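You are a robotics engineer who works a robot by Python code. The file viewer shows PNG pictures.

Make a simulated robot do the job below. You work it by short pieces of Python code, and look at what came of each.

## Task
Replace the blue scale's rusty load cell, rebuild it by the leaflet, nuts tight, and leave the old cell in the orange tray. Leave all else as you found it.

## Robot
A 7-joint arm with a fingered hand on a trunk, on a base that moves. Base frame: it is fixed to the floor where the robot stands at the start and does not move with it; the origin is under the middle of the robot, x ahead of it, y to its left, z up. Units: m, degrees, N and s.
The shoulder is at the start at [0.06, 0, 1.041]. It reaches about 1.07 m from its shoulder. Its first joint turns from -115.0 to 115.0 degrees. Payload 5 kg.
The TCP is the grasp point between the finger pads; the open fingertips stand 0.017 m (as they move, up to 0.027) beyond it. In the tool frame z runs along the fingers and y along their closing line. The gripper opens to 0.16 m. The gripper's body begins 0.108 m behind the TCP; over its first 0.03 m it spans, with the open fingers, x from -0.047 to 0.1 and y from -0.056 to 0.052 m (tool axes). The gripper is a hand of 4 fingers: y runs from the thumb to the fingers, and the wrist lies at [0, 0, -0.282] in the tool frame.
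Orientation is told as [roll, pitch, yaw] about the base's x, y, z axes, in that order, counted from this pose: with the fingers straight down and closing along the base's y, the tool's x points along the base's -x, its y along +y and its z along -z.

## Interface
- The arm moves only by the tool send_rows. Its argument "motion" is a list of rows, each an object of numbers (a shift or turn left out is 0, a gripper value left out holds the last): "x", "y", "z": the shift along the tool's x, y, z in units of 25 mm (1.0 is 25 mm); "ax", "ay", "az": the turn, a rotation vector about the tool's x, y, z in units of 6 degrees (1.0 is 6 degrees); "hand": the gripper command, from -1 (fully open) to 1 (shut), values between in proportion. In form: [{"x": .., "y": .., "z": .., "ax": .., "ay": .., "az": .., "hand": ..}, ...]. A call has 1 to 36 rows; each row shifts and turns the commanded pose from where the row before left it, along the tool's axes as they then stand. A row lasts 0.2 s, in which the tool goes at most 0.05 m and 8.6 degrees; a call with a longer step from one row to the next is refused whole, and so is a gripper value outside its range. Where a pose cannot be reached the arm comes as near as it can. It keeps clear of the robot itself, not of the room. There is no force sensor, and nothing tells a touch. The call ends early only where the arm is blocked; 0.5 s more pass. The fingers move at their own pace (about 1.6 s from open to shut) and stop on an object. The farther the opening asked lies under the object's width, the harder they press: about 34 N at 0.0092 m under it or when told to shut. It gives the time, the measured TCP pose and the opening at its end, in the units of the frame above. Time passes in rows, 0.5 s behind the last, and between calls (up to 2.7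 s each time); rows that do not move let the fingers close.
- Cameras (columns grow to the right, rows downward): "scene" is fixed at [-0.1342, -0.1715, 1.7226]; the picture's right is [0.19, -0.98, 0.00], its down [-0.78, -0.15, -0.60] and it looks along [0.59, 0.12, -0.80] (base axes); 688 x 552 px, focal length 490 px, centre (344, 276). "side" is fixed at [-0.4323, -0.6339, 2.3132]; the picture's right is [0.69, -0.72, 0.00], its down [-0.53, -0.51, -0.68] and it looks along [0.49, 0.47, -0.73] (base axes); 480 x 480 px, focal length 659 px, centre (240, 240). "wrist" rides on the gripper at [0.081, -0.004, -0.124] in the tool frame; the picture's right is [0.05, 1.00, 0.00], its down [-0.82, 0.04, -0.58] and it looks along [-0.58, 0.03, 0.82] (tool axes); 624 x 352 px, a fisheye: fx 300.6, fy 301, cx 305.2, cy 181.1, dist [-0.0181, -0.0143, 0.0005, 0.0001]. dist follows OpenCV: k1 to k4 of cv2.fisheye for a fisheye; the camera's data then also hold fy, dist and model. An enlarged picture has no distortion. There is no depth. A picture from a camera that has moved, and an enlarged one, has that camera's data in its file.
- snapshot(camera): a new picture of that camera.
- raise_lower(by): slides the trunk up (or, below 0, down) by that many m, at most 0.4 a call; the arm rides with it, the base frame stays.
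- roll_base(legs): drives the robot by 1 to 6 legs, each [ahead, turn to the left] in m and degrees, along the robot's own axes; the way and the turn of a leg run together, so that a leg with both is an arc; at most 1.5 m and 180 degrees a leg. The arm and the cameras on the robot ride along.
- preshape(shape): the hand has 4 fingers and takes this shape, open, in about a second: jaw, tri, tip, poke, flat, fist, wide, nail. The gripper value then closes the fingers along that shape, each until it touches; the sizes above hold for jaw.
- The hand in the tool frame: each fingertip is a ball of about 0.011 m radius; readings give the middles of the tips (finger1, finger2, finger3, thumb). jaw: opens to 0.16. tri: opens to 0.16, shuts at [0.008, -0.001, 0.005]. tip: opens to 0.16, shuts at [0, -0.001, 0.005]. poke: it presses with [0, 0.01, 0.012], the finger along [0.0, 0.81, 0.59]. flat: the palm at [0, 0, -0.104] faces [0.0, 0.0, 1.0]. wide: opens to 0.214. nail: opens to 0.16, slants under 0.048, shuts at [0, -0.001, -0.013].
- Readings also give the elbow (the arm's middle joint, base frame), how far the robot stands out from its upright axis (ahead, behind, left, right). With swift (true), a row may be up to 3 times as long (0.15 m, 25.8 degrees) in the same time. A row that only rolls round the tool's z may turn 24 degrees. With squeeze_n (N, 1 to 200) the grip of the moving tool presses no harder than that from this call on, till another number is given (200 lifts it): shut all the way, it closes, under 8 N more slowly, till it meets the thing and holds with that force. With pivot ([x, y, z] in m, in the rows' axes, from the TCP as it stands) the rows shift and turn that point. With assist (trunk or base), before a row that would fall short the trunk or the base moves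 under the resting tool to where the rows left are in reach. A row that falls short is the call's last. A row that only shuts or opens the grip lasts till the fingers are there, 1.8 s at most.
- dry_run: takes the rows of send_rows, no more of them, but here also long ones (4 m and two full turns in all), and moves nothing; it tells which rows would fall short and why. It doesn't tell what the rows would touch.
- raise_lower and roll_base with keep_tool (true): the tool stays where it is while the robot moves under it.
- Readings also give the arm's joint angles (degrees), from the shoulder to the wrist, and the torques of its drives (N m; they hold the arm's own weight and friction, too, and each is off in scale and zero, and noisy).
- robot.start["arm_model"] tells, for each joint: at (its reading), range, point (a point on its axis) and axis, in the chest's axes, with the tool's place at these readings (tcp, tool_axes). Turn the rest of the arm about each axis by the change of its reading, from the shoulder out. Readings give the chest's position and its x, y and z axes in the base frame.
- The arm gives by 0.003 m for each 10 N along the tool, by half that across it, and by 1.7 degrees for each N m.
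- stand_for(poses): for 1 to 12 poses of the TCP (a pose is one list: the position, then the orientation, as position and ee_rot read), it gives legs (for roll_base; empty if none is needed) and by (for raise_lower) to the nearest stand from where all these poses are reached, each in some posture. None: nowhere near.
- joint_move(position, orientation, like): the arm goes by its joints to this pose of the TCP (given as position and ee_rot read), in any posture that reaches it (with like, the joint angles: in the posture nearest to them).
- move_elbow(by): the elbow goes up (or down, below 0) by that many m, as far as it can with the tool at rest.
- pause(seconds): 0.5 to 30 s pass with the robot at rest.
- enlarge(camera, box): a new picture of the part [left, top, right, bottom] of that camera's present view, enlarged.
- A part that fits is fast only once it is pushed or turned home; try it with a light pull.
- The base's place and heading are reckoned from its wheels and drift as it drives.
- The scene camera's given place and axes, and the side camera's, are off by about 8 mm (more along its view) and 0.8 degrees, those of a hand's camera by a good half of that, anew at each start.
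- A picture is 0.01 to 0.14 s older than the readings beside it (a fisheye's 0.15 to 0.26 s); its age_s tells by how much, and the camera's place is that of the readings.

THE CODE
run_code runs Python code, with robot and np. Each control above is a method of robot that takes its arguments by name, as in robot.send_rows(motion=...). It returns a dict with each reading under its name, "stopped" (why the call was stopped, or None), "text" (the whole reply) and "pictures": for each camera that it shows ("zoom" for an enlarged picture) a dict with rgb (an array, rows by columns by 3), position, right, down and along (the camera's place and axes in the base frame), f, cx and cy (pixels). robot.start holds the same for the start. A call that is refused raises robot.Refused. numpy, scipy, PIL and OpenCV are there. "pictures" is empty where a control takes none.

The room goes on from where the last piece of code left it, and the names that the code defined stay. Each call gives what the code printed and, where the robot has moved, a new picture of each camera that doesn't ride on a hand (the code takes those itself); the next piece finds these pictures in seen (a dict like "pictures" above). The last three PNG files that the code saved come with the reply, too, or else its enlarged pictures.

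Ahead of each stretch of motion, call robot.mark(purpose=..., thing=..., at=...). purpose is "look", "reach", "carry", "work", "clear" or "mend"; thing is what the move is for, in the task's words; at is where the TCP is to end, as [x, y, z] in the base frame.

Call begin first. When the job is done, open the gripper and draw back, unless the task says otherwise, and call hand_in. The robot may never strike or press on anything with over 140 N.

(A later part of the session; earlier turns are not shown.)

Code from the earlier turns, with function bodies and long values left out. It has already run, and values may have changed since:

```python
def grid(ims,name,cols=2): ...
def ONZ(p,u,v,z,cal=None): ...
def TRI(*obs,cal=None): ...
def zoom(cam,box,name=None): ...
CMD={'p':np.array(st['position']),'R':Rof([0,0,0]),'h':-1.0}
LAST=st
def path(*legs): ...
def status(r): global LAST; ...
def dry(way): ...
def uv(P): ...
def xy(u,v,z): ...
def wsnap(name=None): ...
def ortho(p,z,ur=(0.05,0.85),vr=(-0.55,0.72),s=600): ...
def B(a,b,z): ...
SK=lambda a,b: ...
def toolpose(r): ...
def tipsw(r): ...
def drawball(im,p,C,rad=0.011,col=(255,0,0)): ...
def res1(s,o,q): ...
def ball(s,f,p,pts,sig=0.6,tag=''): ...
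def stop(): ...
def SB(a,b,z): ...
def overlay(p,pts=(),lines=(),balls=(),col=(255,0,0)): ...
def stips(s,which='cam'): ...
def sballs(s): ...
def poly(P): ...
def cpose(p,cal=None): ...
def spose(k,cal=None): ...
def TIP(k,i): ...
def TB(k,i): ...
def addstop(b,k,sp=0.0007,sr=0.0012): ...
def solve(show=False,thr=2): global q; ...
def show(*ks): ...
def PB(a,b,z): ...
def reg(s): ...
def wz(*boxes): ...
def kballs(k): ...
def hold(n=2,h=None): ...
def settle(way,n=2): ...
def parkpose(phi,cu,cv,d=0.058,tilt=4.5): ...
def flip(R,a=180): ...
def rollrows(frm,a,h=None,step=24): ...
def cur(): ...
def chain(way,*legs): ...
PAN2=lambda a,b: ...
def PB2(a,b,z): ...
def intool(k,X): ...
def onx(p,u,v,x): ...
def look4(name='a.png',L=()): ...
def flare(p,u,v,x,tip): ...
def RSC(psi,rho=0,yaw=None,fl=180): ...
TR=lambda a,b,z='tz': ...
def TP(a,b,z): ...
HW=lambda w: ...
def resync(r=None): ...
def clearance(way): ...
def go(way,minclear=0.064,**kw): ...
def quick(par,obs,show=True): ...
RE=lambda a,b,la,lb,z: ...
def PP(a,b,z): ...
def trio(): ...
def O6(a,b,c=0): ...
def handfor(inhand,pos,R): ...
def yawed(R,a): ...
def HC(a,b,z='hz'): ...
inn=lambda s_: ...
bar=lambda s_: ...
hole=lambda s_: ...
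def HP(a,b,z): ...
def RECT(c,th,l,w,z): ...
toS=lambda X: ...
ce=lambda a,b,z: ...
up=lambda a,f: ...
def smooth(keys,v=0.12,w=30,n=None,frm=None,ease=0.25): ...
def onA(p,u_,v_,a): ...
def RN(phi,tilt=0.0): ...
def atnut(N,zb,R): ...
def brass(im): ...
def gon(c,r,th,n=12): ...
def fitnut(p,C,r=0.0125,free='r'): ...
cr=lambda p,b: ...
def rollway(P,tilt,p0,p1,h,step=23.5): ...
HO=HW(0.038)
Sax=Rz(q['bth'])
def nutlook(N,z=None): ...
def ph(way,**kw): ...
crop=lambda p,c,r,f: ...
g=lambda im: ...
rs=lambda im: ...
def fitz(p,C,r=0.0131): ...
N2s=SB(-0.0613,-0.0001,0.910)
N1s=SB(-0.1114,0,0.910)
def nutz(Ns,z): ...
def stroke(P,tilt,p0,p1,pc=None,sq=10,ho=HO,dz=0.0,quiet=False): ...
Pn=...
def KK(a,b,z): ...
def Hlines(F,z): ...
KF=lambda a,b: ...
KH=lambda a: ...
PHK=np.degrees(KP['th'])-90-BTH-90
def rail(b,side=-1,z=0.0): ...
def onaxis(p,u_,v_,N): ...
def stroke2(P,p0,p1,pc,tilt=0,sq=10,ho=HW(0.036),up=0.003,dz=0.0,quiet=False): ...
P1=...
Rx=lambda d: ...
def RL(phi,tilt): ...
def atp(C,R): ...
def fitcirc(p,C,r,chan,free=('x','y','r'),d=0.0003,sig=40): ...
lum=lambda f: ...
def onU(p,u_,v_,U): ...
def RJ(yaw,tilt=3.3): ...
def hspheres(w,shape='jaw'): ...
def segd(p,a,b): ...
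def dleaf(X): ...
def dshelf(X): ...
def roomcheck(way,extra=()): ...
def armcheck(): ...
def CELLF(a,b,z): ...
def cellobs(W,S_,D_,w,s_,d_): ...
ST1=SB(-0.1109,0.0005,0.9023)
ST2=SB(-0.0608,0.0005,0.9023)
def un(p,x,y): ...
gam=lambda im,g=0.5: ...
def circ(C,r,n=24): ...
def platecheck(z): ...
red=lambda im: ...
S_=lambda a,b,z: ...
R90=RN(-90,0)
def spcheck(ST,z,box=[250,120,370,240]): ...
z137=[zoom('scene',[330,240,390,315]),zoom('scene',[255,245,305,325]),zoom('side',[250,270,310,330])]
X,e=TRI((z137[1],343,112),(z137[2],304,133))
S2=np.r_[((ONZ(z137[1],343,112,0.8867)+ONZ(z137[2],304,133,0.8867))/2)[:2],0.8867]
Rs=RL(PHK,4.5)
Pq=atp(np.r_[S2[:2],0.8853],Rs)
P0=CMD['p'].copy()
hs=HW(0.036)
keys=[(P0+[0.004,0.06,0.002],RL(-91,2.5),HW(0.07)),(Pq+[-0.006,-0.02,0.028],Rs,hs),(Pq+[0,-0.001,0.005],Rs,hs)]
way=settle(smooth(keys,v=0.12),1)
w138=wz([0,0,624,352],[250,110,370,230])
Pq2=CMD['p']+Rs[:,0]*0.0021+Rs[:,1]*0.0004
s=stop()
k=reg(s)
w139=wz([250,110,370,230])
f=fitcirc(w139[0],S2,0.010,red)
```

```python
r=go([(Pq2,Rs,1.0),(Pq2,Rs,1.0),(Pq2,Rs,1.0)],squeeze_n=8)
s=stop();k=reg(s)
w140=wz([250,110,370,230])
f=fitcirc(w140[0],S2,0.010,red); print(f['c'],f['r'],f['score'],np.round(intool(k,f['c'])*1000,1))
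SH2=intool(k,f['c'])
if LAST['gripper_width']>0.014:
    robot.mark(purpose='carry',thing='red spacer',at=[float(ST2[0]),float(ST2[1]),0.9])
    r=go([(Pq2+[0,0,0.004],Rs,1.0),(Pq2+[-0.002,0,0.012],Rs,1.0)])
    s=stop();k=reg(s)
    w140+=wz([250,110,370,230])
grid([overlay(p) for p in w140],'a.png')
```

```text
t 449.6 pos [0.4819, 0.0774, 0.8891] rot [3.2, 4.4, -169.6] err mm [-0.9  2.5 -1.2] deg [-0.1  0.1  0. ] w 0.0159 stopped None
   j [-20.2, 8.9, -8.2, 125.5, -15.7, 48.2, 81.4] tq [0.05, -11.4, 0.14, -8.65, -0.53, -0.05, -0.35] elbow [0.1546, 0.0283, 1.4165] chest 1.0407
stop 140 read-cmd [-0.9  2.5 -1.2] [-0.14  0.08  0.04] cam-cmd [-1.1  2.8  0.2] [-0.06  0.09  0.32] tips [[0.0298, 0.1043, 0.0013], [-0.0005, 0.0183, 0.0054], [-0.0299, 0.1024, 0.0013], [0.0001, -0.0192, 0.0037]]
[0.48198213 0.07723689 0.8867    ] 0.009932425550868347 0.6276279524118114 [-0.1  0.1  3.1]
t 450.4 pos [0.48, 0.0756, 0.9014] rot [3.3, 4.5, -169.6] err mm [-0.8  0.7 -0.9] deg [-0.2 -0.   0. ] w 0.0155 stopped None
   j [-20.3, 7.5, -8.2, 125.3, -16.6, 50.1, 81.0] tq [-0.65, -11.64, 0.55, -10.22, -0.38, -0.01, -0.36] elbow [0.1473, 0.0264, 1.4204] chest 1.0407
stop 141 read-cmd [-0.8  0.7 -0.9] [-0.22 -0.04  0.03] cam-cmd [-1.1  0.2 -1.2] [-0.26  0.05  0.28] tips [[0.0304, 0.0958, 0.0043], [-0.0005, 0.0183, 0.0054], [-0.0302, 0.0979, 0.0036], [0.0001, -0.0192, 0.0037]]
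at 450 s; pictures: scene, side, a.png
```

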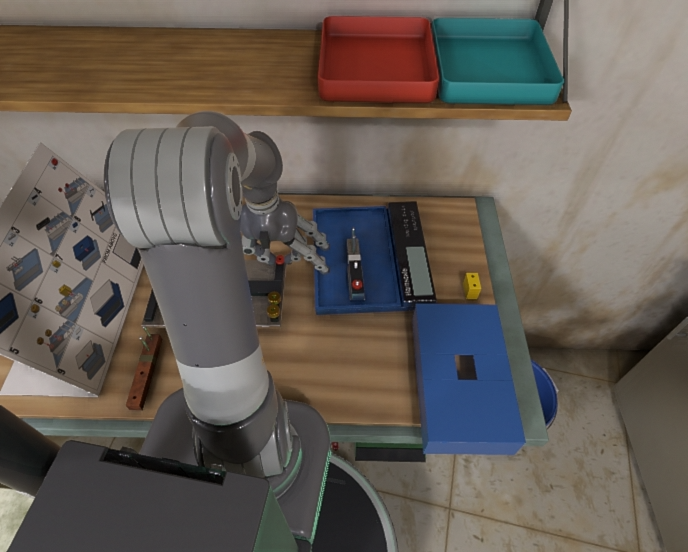

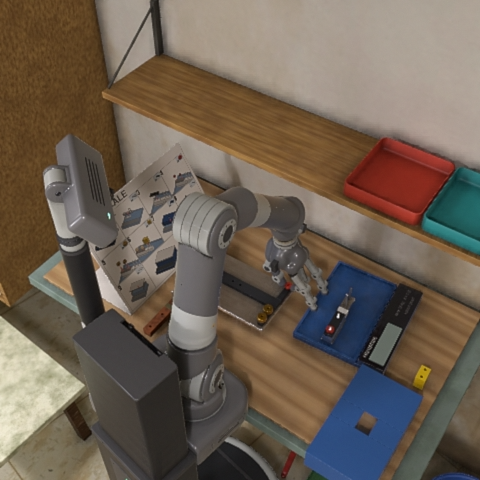

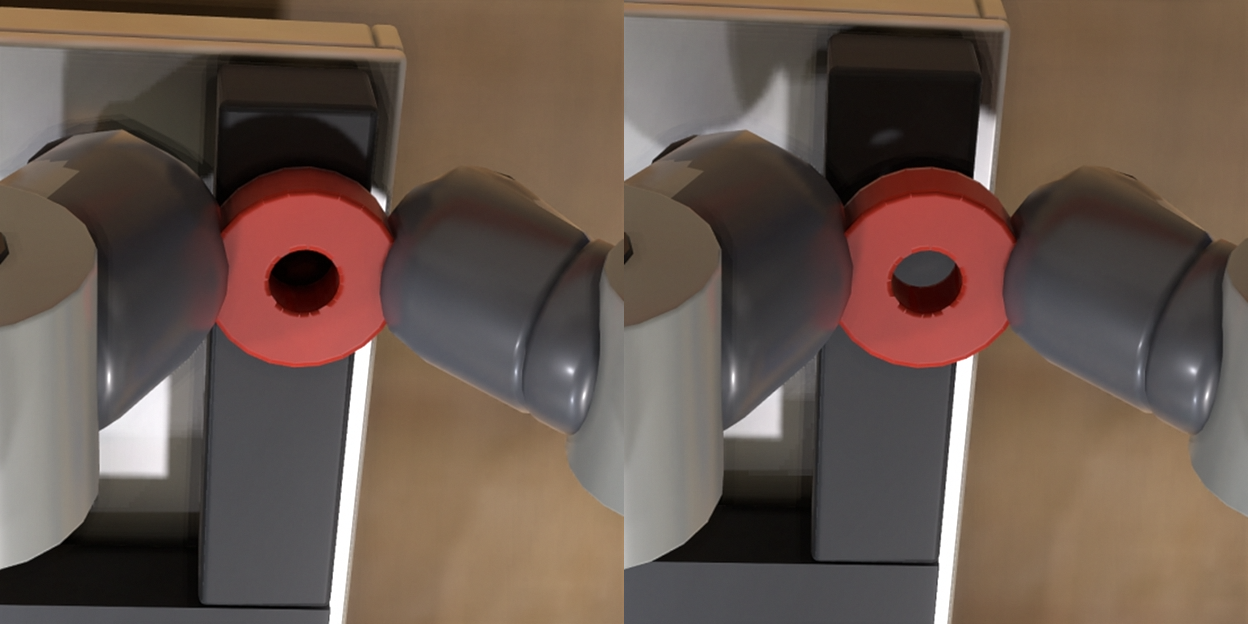

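```python
Ps2=np.r_[ST2[:2],0.9023+0.0062+0.005]-Rs@SH2-[0,0.0008,0]
P0=CMD['p'].copy(); u0=uv(P0); u1=uv(Ps2)
keys=[(xy(u0[0]-0.012,u0[1]-0.015,0.921),Rs,1.0),(xy(0.466,-0.07,0.928),Rs,1.0),(xy(u1[0]-0.002,u1[1]+0.012,0.928),Rs,1.0),(Ps2+[0,0,0.004],Rs,1.0),(Ps2,Rs,1.0)]
way=settle(smooth(keys,v=0.09),1)
print(len(way),clearance(way))
for P_,R_,h_ in way: print(toS(P_),toS(P_+R_@np.array([0.03,0.096,0.004])),toS(P_+R_@np.array([0,0.018,0.005])))
```

```text
15 0.07642424217553367
[-0.0383  0.1612  0.9046] [-0.0145  0.0634  0.9081] [-0.0391  0.1429  0.9006]
[-0.0427  0.158   0.9111] [-0.019   0.0602  0.9146] [-0.0436  0.1397  0.9071]
[-0.0488  0.1511  0.9195] [-0.025   0.0533  0.923 ] [-0.0496  0.1329  0.9155]
[-0.0526  0.1378  0.9238] [-0.0288  0.04    0.9273] [-0.0534  0.1196  0.9198]
[-0.057   0.1206  0.9266] [-0.0332  0.0228  0.9301] [-0.0578  0.1023  0.9226]
[-0.0615  0.1027  0.9279] [-0.0377  0.0049  0.9314] [-0.0623  0.0845  0.9239]
[-0.0648  0.0857  0.928 ] [-0.041  -0.0121  0.9315] [-0.0656  0.0674  0.924 ]
[-0.0657  0.0679  0.928 ] [-0.0419 -0.0299  0.9315] [-0.0665  0.0496  0.924 ]
[-0.0651  0.0498  0.928 ] [-0.0413 -0.0479  0.9315] [-0.0659  0.0316  0.924 ]
[-0.0637  0.0321  0.928 ] [-0.0399 -0.0657  0.9315] [-0.0645  0.0139  0.924 ]
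[-0.0624  0.0159  0.928 ] [-0.0386 -0.0818  0.9315] [-0.0632 -0.0023  0.924 ]
[-0.0614  0.0033  0.9249] [-0.0376 -0.0944  0.9284] [-0.0622 -0.0149  0.9208]
[-0.0611  0.      0.9193] [-0.0373 -0.0977  0.9228] [-0.0619 -0.0182  0.9153]
[-0.0611  0.      0.9166] [-0.0373 -0.0977  0.9201] [-0.0619 -0.0182  0.9126]
[-0.0611  0.      0.9166] [-0.0373 -0.0977  0.9201] [-0.0619 -0.0182  0.9126]
at 450 s; pictures: none, as the robot has not moved
```

```python
r=go(way)
s=stop();k=reg(s)
def spcheck2(ST,z,box=[250,110,370,230],rr=0.010):
    w=wz(box)[0]
    zs=[zoom('scene',[335,240,385,290]),zoom('side',[315,290,355,330])]
    L=circ(np.r_[ST[:2],z],0.0037)+circ(np.r_[ST[:2],z],rr)+circ(ST,0.002)
    grid([overlay(p,lines=L) for p in zs+[w]],'a.png'); return zs+[w]
p142=spcheck2(ST2,0.9135)
```

```text
t 453.7 pos [0.4957, -0.0873, 0.9163] rot [3.3, 4.4, -169.6] err mm [-0.5  1.  -0.3] deg [-0.2  0.1  0. ] w 0.0155 stopped None
   j [-6.2, 8.2, -17.7, 122.1, -12.3, 52.2, 53.6] tq [-0.08, -12.0, 0.07, -10.27, -0.28, -0.11, -0.35] elbow [0.1558, 0.0, 1.4193] chest 1.0407
stop 142 read-cmd [-0.5  1.  -0.3] [-0.24  0.06  0.03] cam-cmd [ 0.7  0.  -0.4] [-0.29  0.14  0.38] tips [[0.03, 0.0952, 0.004], [-0.0005, 0.0183, 0.0054], [-0.0299, 0.0949, 0.0047], [0.0001, -0.0192, 0.0037]]
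at 454 s; pictures: scene, side, a.png
```

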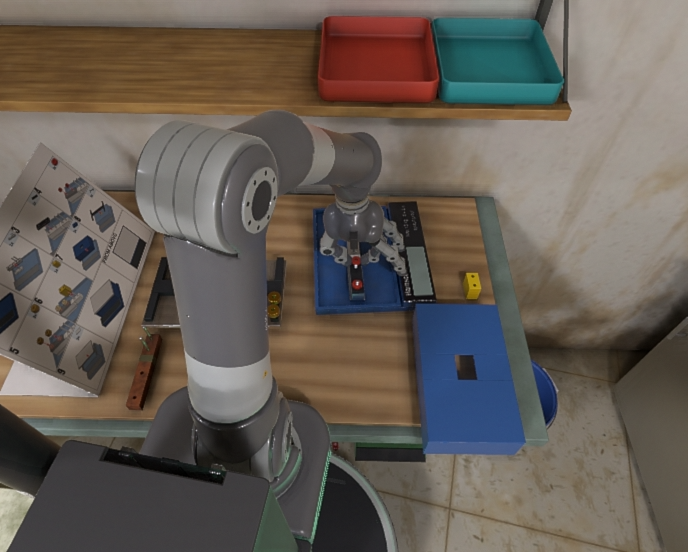

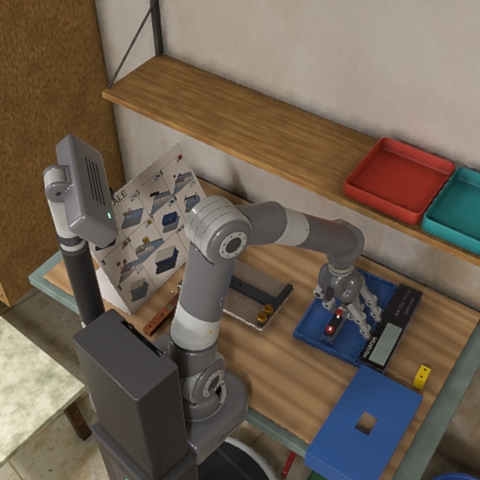

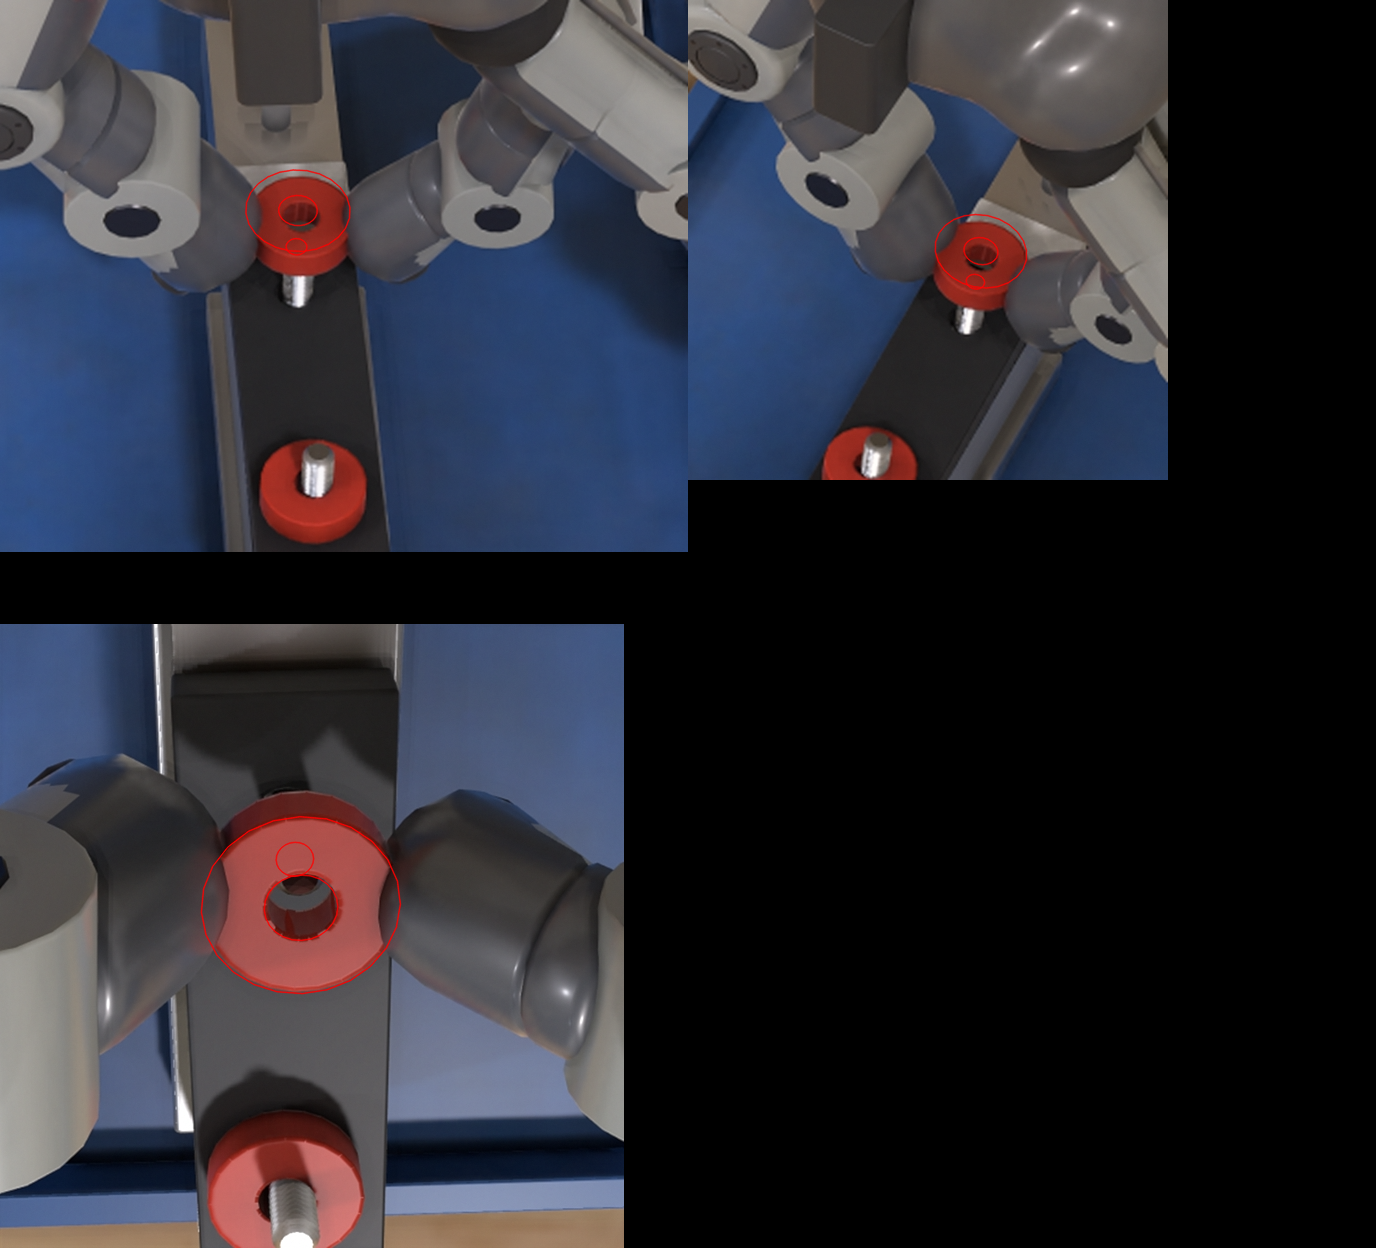

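```python
Ps3=Ps2+Sax@np.array([0.0005,0.0005,0])
r=go(settle([(Ps3-[0,0,z],Rs,1.0) for z in (0.0015,0.003,0.005,0.008,0.011)],1))
s=stop();k=reg(s)
p143=spcheck2(ST2,0.9015)
```

```text
t 455.0 pos [0.497, -0.0861, 0.9063] rot [3.3, 4.4, -169.6] err mm [0.4 1.6 0.7] deg [-0.2  0.1  0. ] w 0.0154 stopped None
   j [-6.1, 9.3, -17.5, 122.6, -11.3, 50.4, 53.9] tq [-0.25, -12.94, 0.29, -10.22, -0.15, -0.25, -0.3] elbow [0.1592, -0.0019, 1.417] chest 1.0407
stop 143 read-cmd [0.4 1.6 0.7] [-0.24  0.06  0.03] cam-cmd [0.4 2.  0.5] [-0.3   0.17  0.19] tips [[0.03, 0.0952, 0.004], [-0.0005, 0.0183, 0.0054], [-0.0299, 0.0949, 0.0047], [0.0001, -0.0192, 0.0037]]
at 455 s; pictures: scene, side, a.png
```

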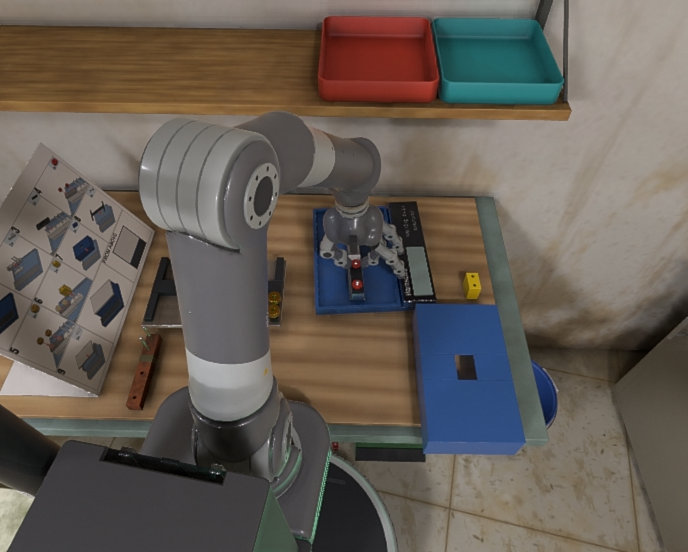

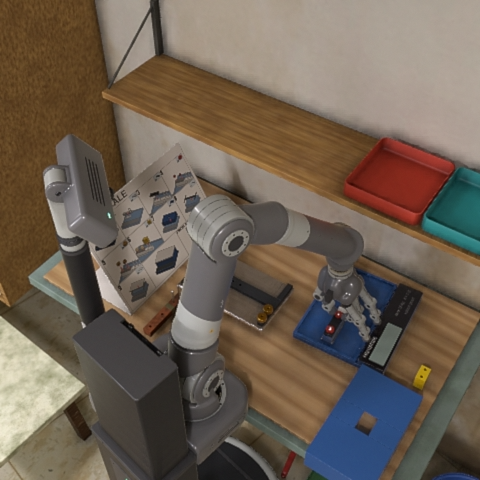

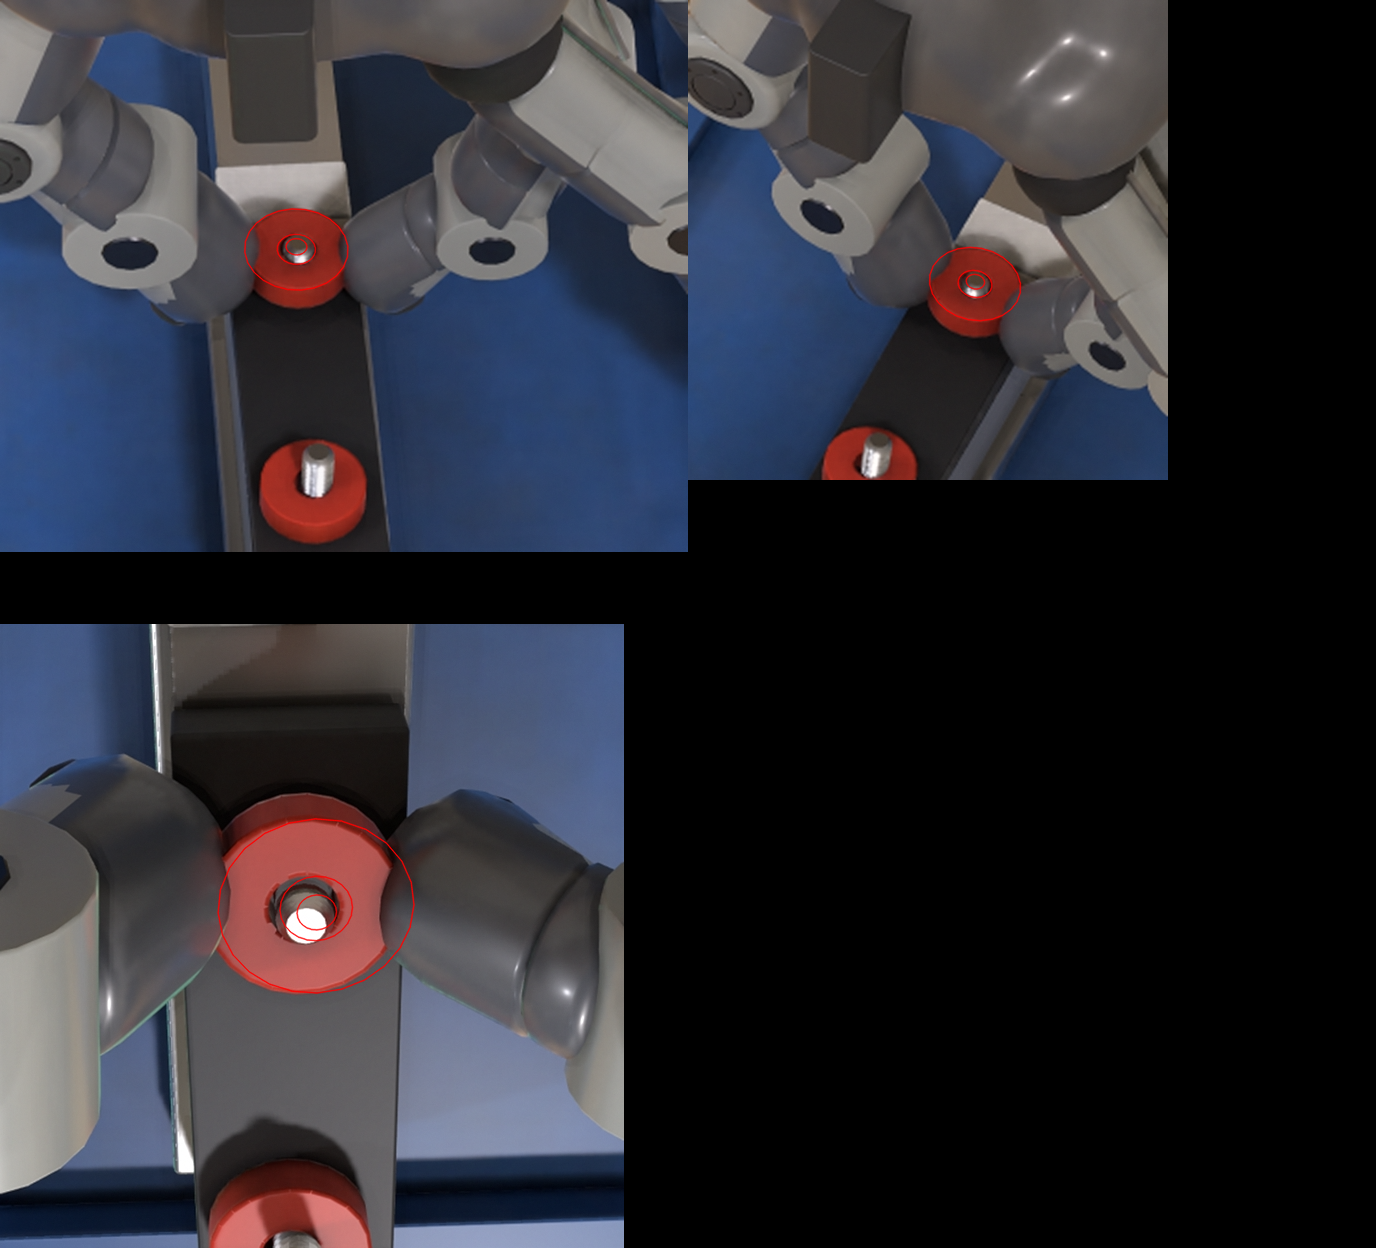

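```python
Pe=Ps3-[0,0,0.0135]
r=go([(Pe,Rs,1.0),(Pe,Rs,1.0)],quiet=True)
robot.mark(purpose='clear',thing='red spacer',at=[float(x) for x in Pe+[0,0,0.024]])
hn_=HW(0.04)
r=go([(Pe,Rs,hn_),(Pe,Rs,hn_),(Pe+[0,0,0.008],Rs,hn_)],squeeze_n=10,quiet=True)
NP1=np.array([0.3519,0.0556,0.8957]);NP2=np.array([0.3832,0.0620,0.8955])
Rk0=RN(PHK,0)
Pk=np.r_[NP1[:2],0.8975]-Rk0@np.array([0,-0.0005,0])
robot.mark(purpose='reach',thing='brass thumb nut',at=[float(x) for x in Pk])
P0=CMD['p'].copy()
keys=[(P0+[-0.005,0.002,0.014],Rs,hn_),(P0*0.75+Pk*0.25+[0,0,0.021],RL(PHK,3),hn_),(Pk+[0.012,-0.016,0.028],Rk0,HW(0.042)),(Pk+[0,-0.001,0.007],Rk0,HW(0.042))]
way=settle(smooth(keys,v=0.12),1)
print(len(way),clearance(way))
for P_,R_,h_ in way: print(toS(P_),np.round(P_-NP1,4))
z144=[zoom('scene',[335,240,385,290]),zoom('side',[315,290,355,330])]
grid([overlay(p,lines=circ(np.r_[ST2[:2],0.894],0.010)) for p in z144],'a.png')
```

```text
14 0.08005270699997065
[-6.150e-02  9.000e-04  9.153e-01] [ 0.1437 -0.1431  0.0196]
[-0.0646  0.0034  0.9249] [ 0.1401 -0.1415  0.0292]
[-0.072   0.0143  0.9273] [ 0.1302 -0.1326  0.0316]
[-0.0836  0.0375  0.9287] [ 0.1135 -0.1129  0.033 ]
[-0.0956  0.0578  0.9287] [ 0.0969 -0.0961  0.033 ]
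[-0.1089  0.0781  0.9285] [ 0.0792 -0.0796  0.0328]
[-0.1226  0.0983  0.9282] [ 0.0609 -0.0633  0.0325]
[-0.136   0.1181  0.9276] [ 0.0432 -0.0473  0.0319]
[-0.148   0.1366  0.9268] [ 0.0271 -0.0322  0.0311]
[-0.1577  0.1534  0.9257] [ 0.0136 -0.0183  0.03  ]
[-0.1633  0.1648  0.9176] [ 0.0055 -0.0086  0.0219]
[-0.166   0.1709  0.9077] [ 0.0014 -0.0032  0.012 ]
[-0.1668  0.1729  0.9045] [ 0.0001 -0.0015  0.0088]
[-0.1668  0.1729  0.9045] [ 0.0001 -0.0015  0.0088]
at 458 s; pictures: scene, side, a.png
```

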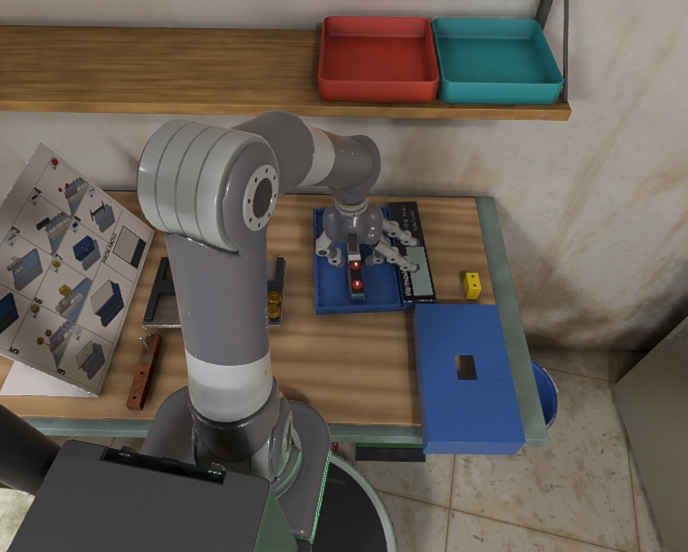

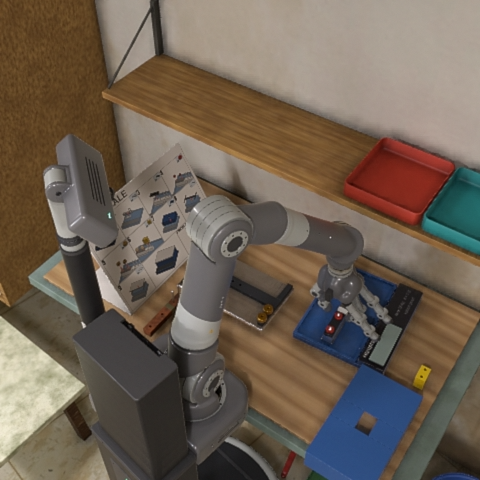

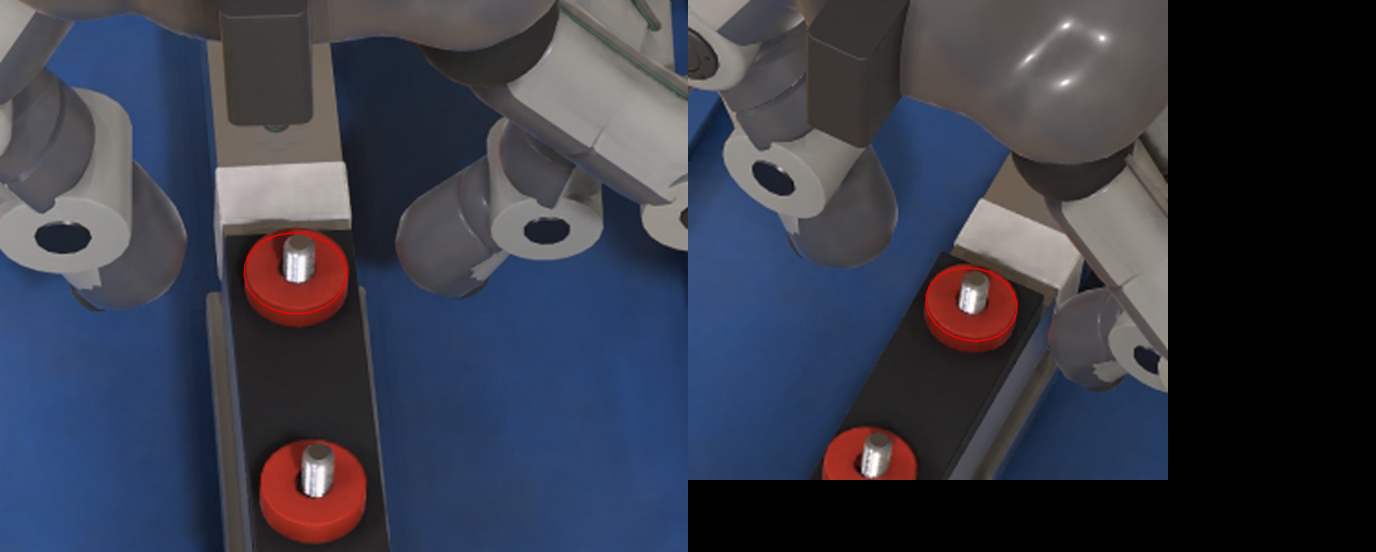

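```python
r=go(way)
w144,f=nutlook(NP1)
grid([overlay(w144,lines=f['L'])],'a.png')
```

```text
t 460.6 pos [0.3516, 0.0544, 0.9051] rot [0.0, 0.0, -169.6] err mm [-0.4  0.3  0.6] deg [0.  0.  0.1] w 0.0413 stopped None
   j [-16.9, -7.8, -6.0, 141.6, -15.3, 53.9, 77.2] tq [-0.71, -5.11, 1.39, -9.37, -0.15, 0.0, -0.29] elbow [0.0467, -0.0075, 1.4285] chest 1.0407
stop 144 read-cmd [-0.4  0.3  0.6] [0.   0.   0.05] cam-cmd [ 0.6  1.3 -0.7] [ 0.13  0.14 -0.03] tips [[0.03, 0.1242, -0.0151], [-0.0004, 0.0317, 0.0071], [-0.0309, 0.1253, -0.0145], [0.0, -0.0333, 0.0042]]
   nut [-0.1697  0.1747  0.8897] th 15.7 sc 0.51 in tool mm [-3.2 -0.8 14.8]
at 461 s; pictures: scene, side, a.png
```

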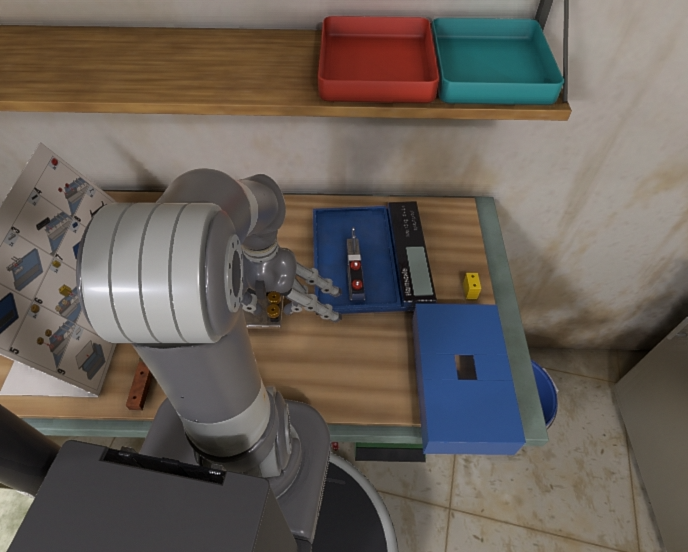

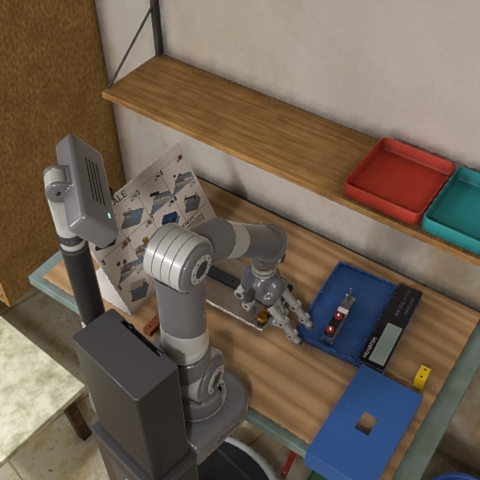

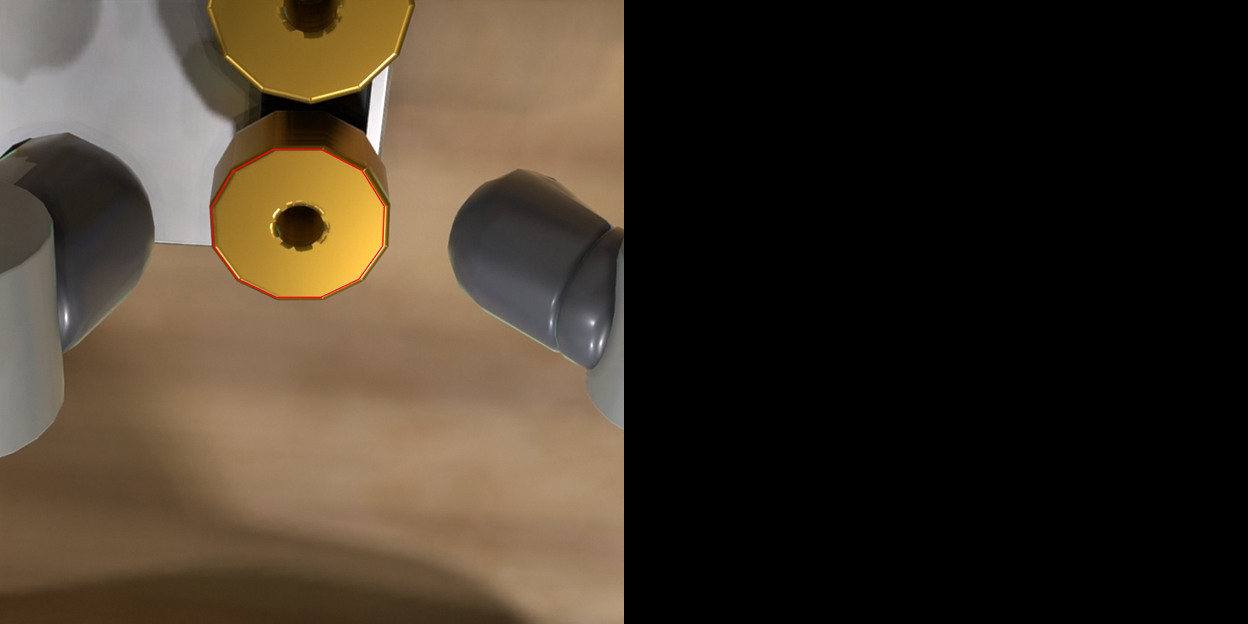

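```python
C=ONZ(w144,300,225.5,0.8957); t=intool('s144',C); print(C,np.round(t*1000,1))
Pk2=CMD['p']+Rk0@np.array([t[0],t[1]+0.0005,0]); Pk2[2]=0.8975
h42=HW(0.042)
r=go([(Pk2+[0,0,0.003],Rk0,h42),(Pk2,Rk0,h42),(Pk2,Rk0,1.0),(Pk2,Rk0,1.0),(Pk2,Rk0,1.0)],squeeze_n=10)
s=stop();k=reg(s)
w145=wz([250,110,370,230])
grid([overlay(p,lines=circ(C,0.013)) for p in w145],'a.png')
```

```text
[0.35254609 0.05573673 0.8957    ] [ 0.6 -0.7  8.8]
t 463.4 pos [0.3526, 0.0568, 0.8962] rot [0.0, 0.0, -169.6] err mm [ 0.1  2.4 -1.3] deg [0.  0.  0.1] w 0.0198 stopped None
   j [-16.9, -6.8, -5.8, 142.0, -14.6, 52.4, 77.7] tq [-0.4, -5.86, 0.93, -9.76, -0.22, 0.09, -0.33] elbow [0.0586, -0.006, 1.4311] chest 1.0407
stop 145 read-cmd [ 0.1  2.4 -1.3] [0.   0.   0.05] cam-cmd [ 0.7  3.2 -1.4] [ 0.01  0.08 -0.02] tips [[0.0303, 0.1048, -0.001], [-0.0007, 0.0199, 0.0062], [-0.0301, 0.1082, -0.0014], [-0.0002, -0.0217, 0.0037]]
at 463 s; pictures: scene, side, a.png
```

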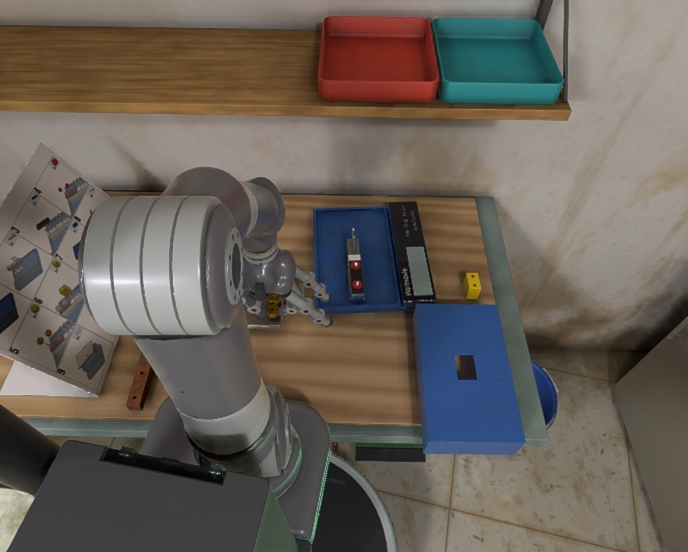

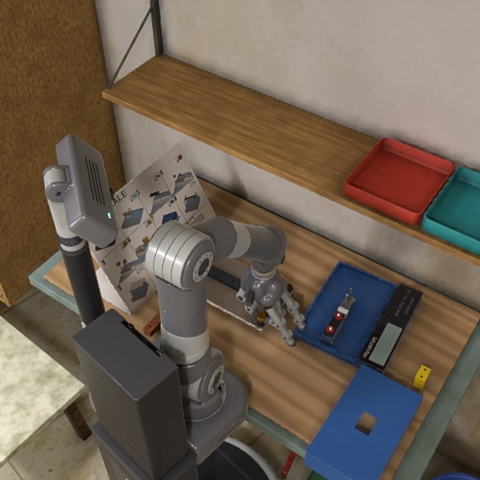

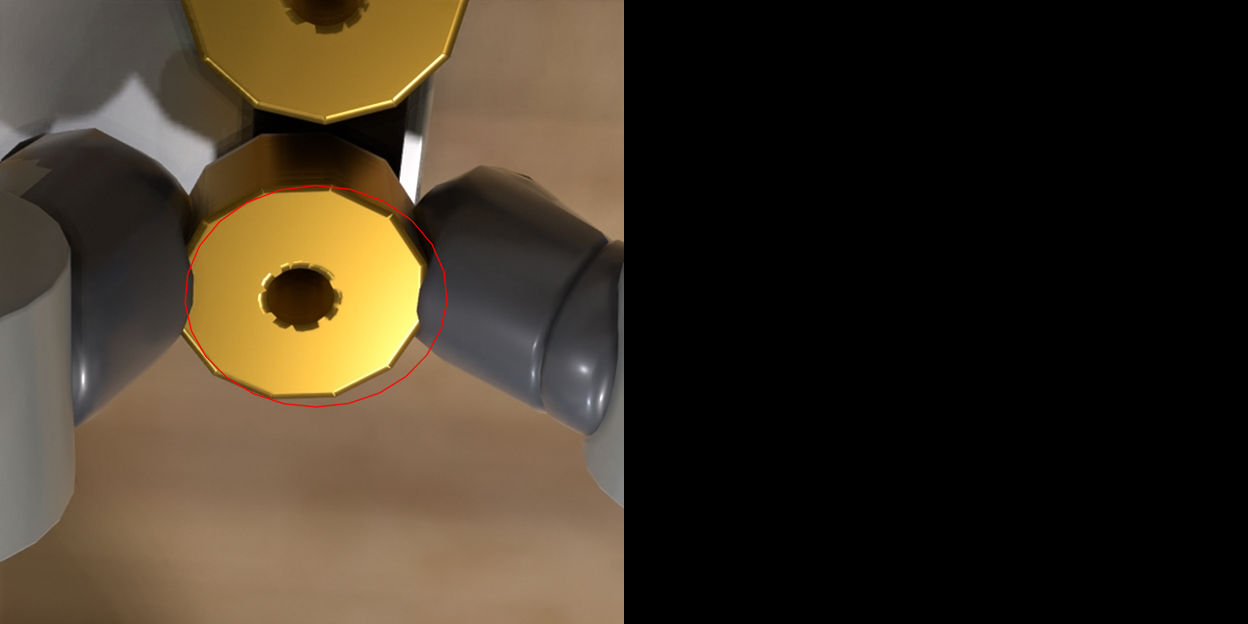

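```python
C=ONZ(w145[0],301,296,0.8957); NH=intool('s145',C); print(np.round(NH*1000,1))
Pt=np.r_[ST1[:2],0.9228]-R90@NH-[0,0.001,0]
robot.mark(purpose='carry',thing='brass thumb nut',at=[float(x) for x in Pt-[0,0,0.009]])
P0=CMD['p'].copy()
keys=[(P0+[0,0,0.012],Rk0,1.0),(P0+[0.008,-0.014,0.031],Rk0,1.0),((P0+Pt)/2+[0,0,0.022],RN(-91.5,0),1.0),(Pt+[-0.004,0.012,0.009],R90,1.0),(Pt+[0,0,0.003],R90,1.0),(Pt,R90,1.0)]
way=settle(smooth(keys,v=0.09),1)
print(len(way),clearance(way))
r=go(way)
s=stop();k=reg(s)
def nutcheck(ST,z,box=[250,110,370,230],rr=0.0123):
    w=wz(box)[0]
    zs=[zoom('scene',[333,245,383,295]),zoom('side',[313,293,353,333])]
    L=circ(np.r_[ST[:2],z],0.0035)+circ(np.r_[ST[:2],z],rr)
    grid([overlay(p,lines=L) for p in zs+[w]],'a.png'); return zs+[w]
p146=nutcheck(ST1,0.9228)
```

```text
[-0.1 -0.2  0.5]
17 0.1021681129474382
t 466.9 pos [0.4477, -0.1014, 0.9236] rot [0.2, -0.2, -166.2] err mm [-0.1 -0.4  0.3] deg [-0.2  0.1 -0.1] w 0.0198 stopped None
   j [-4.5, 5.0, -19.7, 124.5, -14.0, 59.4, 44.0] tq [-0.31, -11.54, 0.32, -10.3, -0.23, -0.02, -0.27] elbow [0.1296, -0.0097, 1.4221] chest 1.0407
stop 146 read-cmd [-0.1 -0.4  0.3] [-0.24  0.15 -0.11] cam-cmd [0.1 1.1 1.2] [-0.24  0.17  0.1 ] tips [[0.0297, 0.095, 0.0055], [-0.0007, 0.0199, 0.0062], [-0.03, 0.1074, -0.0009], [-0.0002, -0.0217, 0.0037]]
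at 467 s; pictures: scene, side, a.png
```

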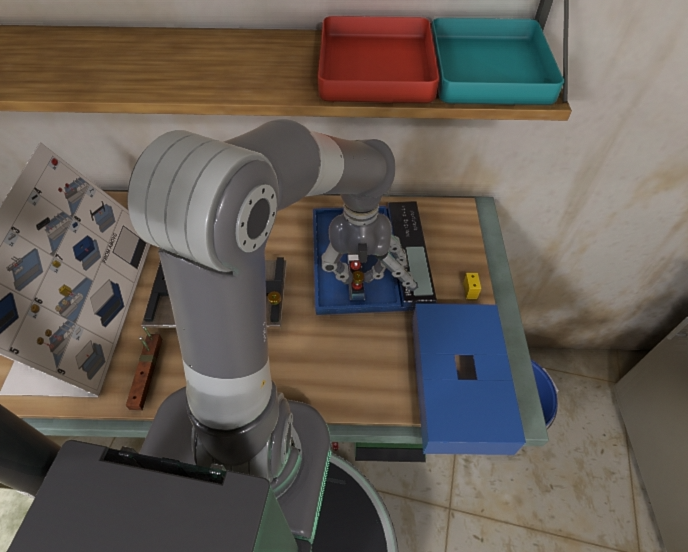

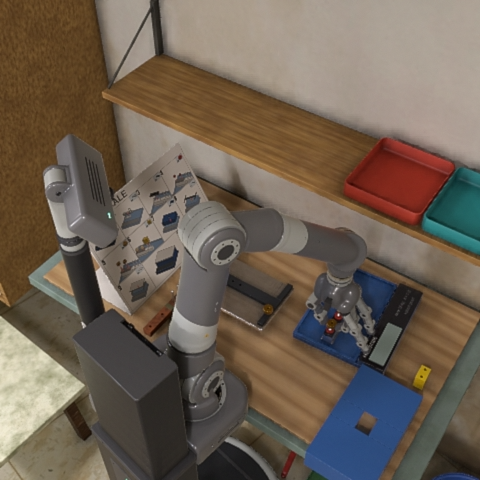

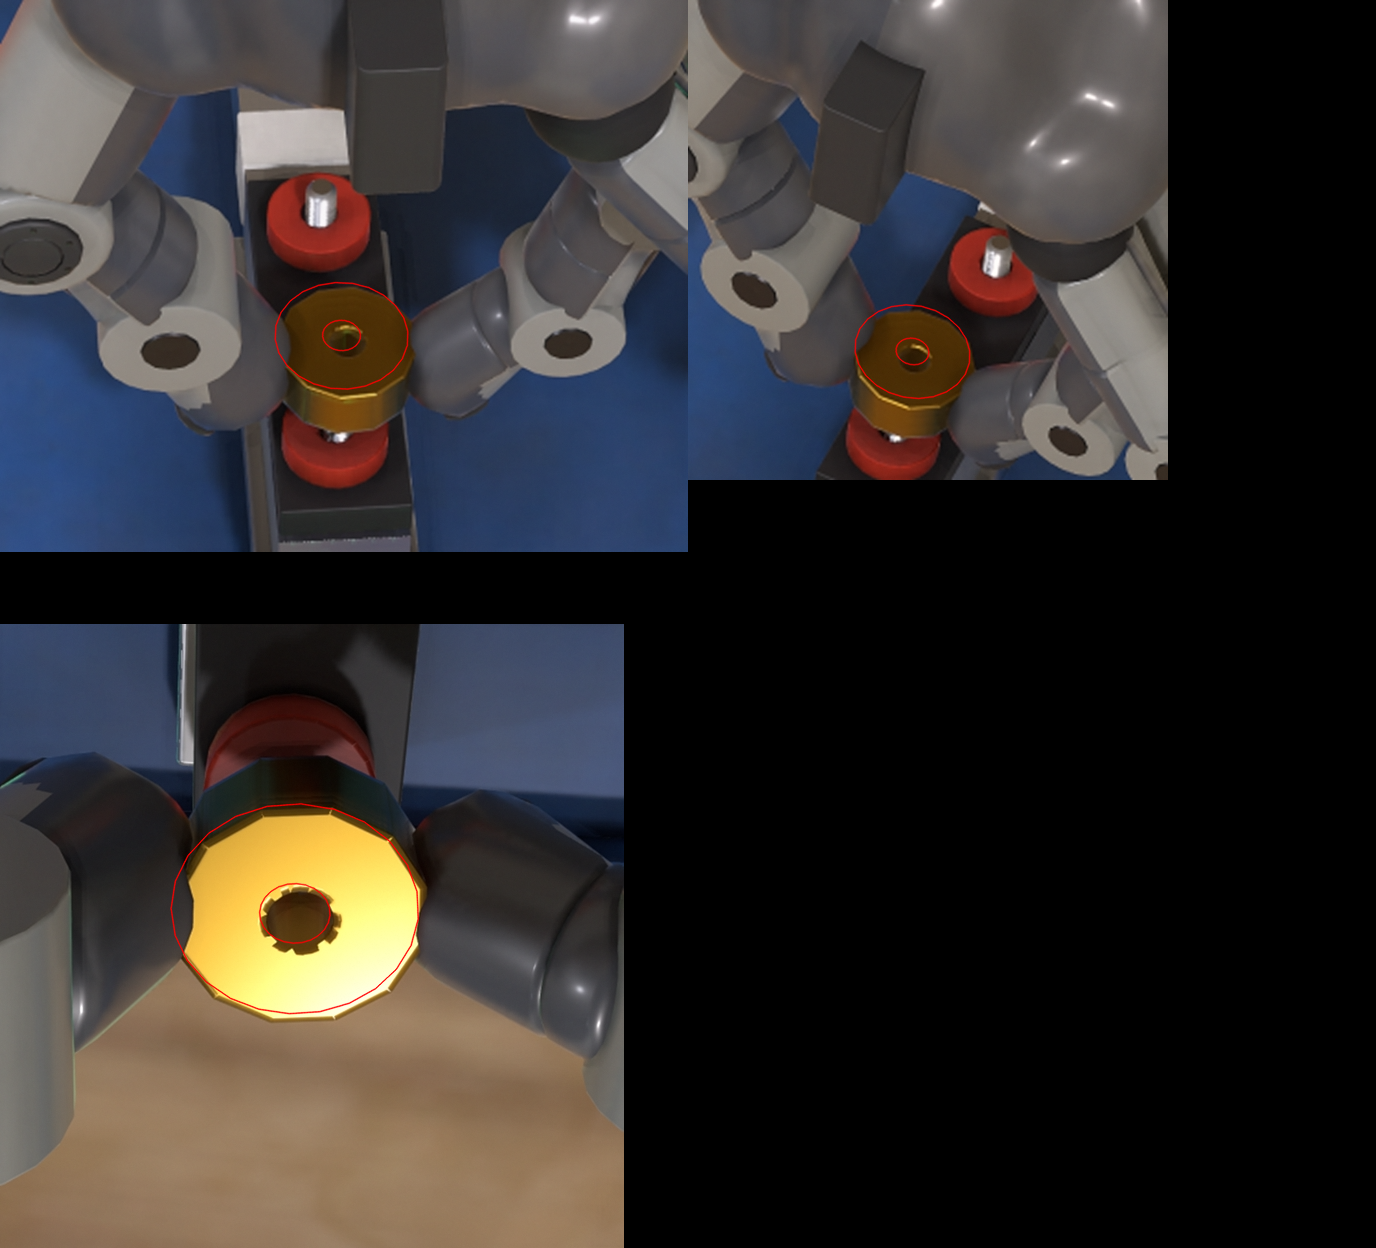

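```python
Pt2=Pt+Sax@np.array([0.001,0.0005,0])
r=go(settle([(Pt2-[0,0,z],R90,1.0) for z in (0.0015,0.003,0.0045,0.006,0.008)],1))
s=stop();k=reg(s)
p147=nutcheck(ST1,0.9148)
print(toS(P1),toS(CMD['p']),toS(N1s),toS(N2s),toS(Pn),HO)
```

```text
t 468.3 pos [0.4479, -0.1006, 0.916] rot [0.2, -0.2, -166.2] err mm [-0.8 -0.4  0.7] deg [-0.2  0.1 -0.1] w 0.0201 stopped None
   j [-4.6, 5.7, -19.6, 125.0, -13.4, 58.1, 44.4] tq [-0.92, -10.77, 0.97, -11.56, 0.29, -0.39, -0.33] elbow [0.1369, -0.0067, 1.4234] chest 1.0407
stop 147 read-cmd [-0.8 -0.4  0.7] [-0.24  0.15 -0.11] cam-cmd [-0.2  1.2  1.2] [-0.36  0.17  0.07] tips [[0.0297, 0.095, 0.0055], [-0.0007, 0.0199, 0.0062], [-0.03, 0.1074, -0.0009], [-0.0002, -0.0217, 0.0037]]
[-0.1103  0.0015  0.9159] [-1.101e-01 -1.000e-04  9.153e-01] [-0.1114 -0.      0.91  ] [-6.13e-02 -1.00e-04  9.10e-01] [-6.070e-02  2.000e-04  9.141e-01] 0.525
at 468 s; pictures: scene, side, a.png
```

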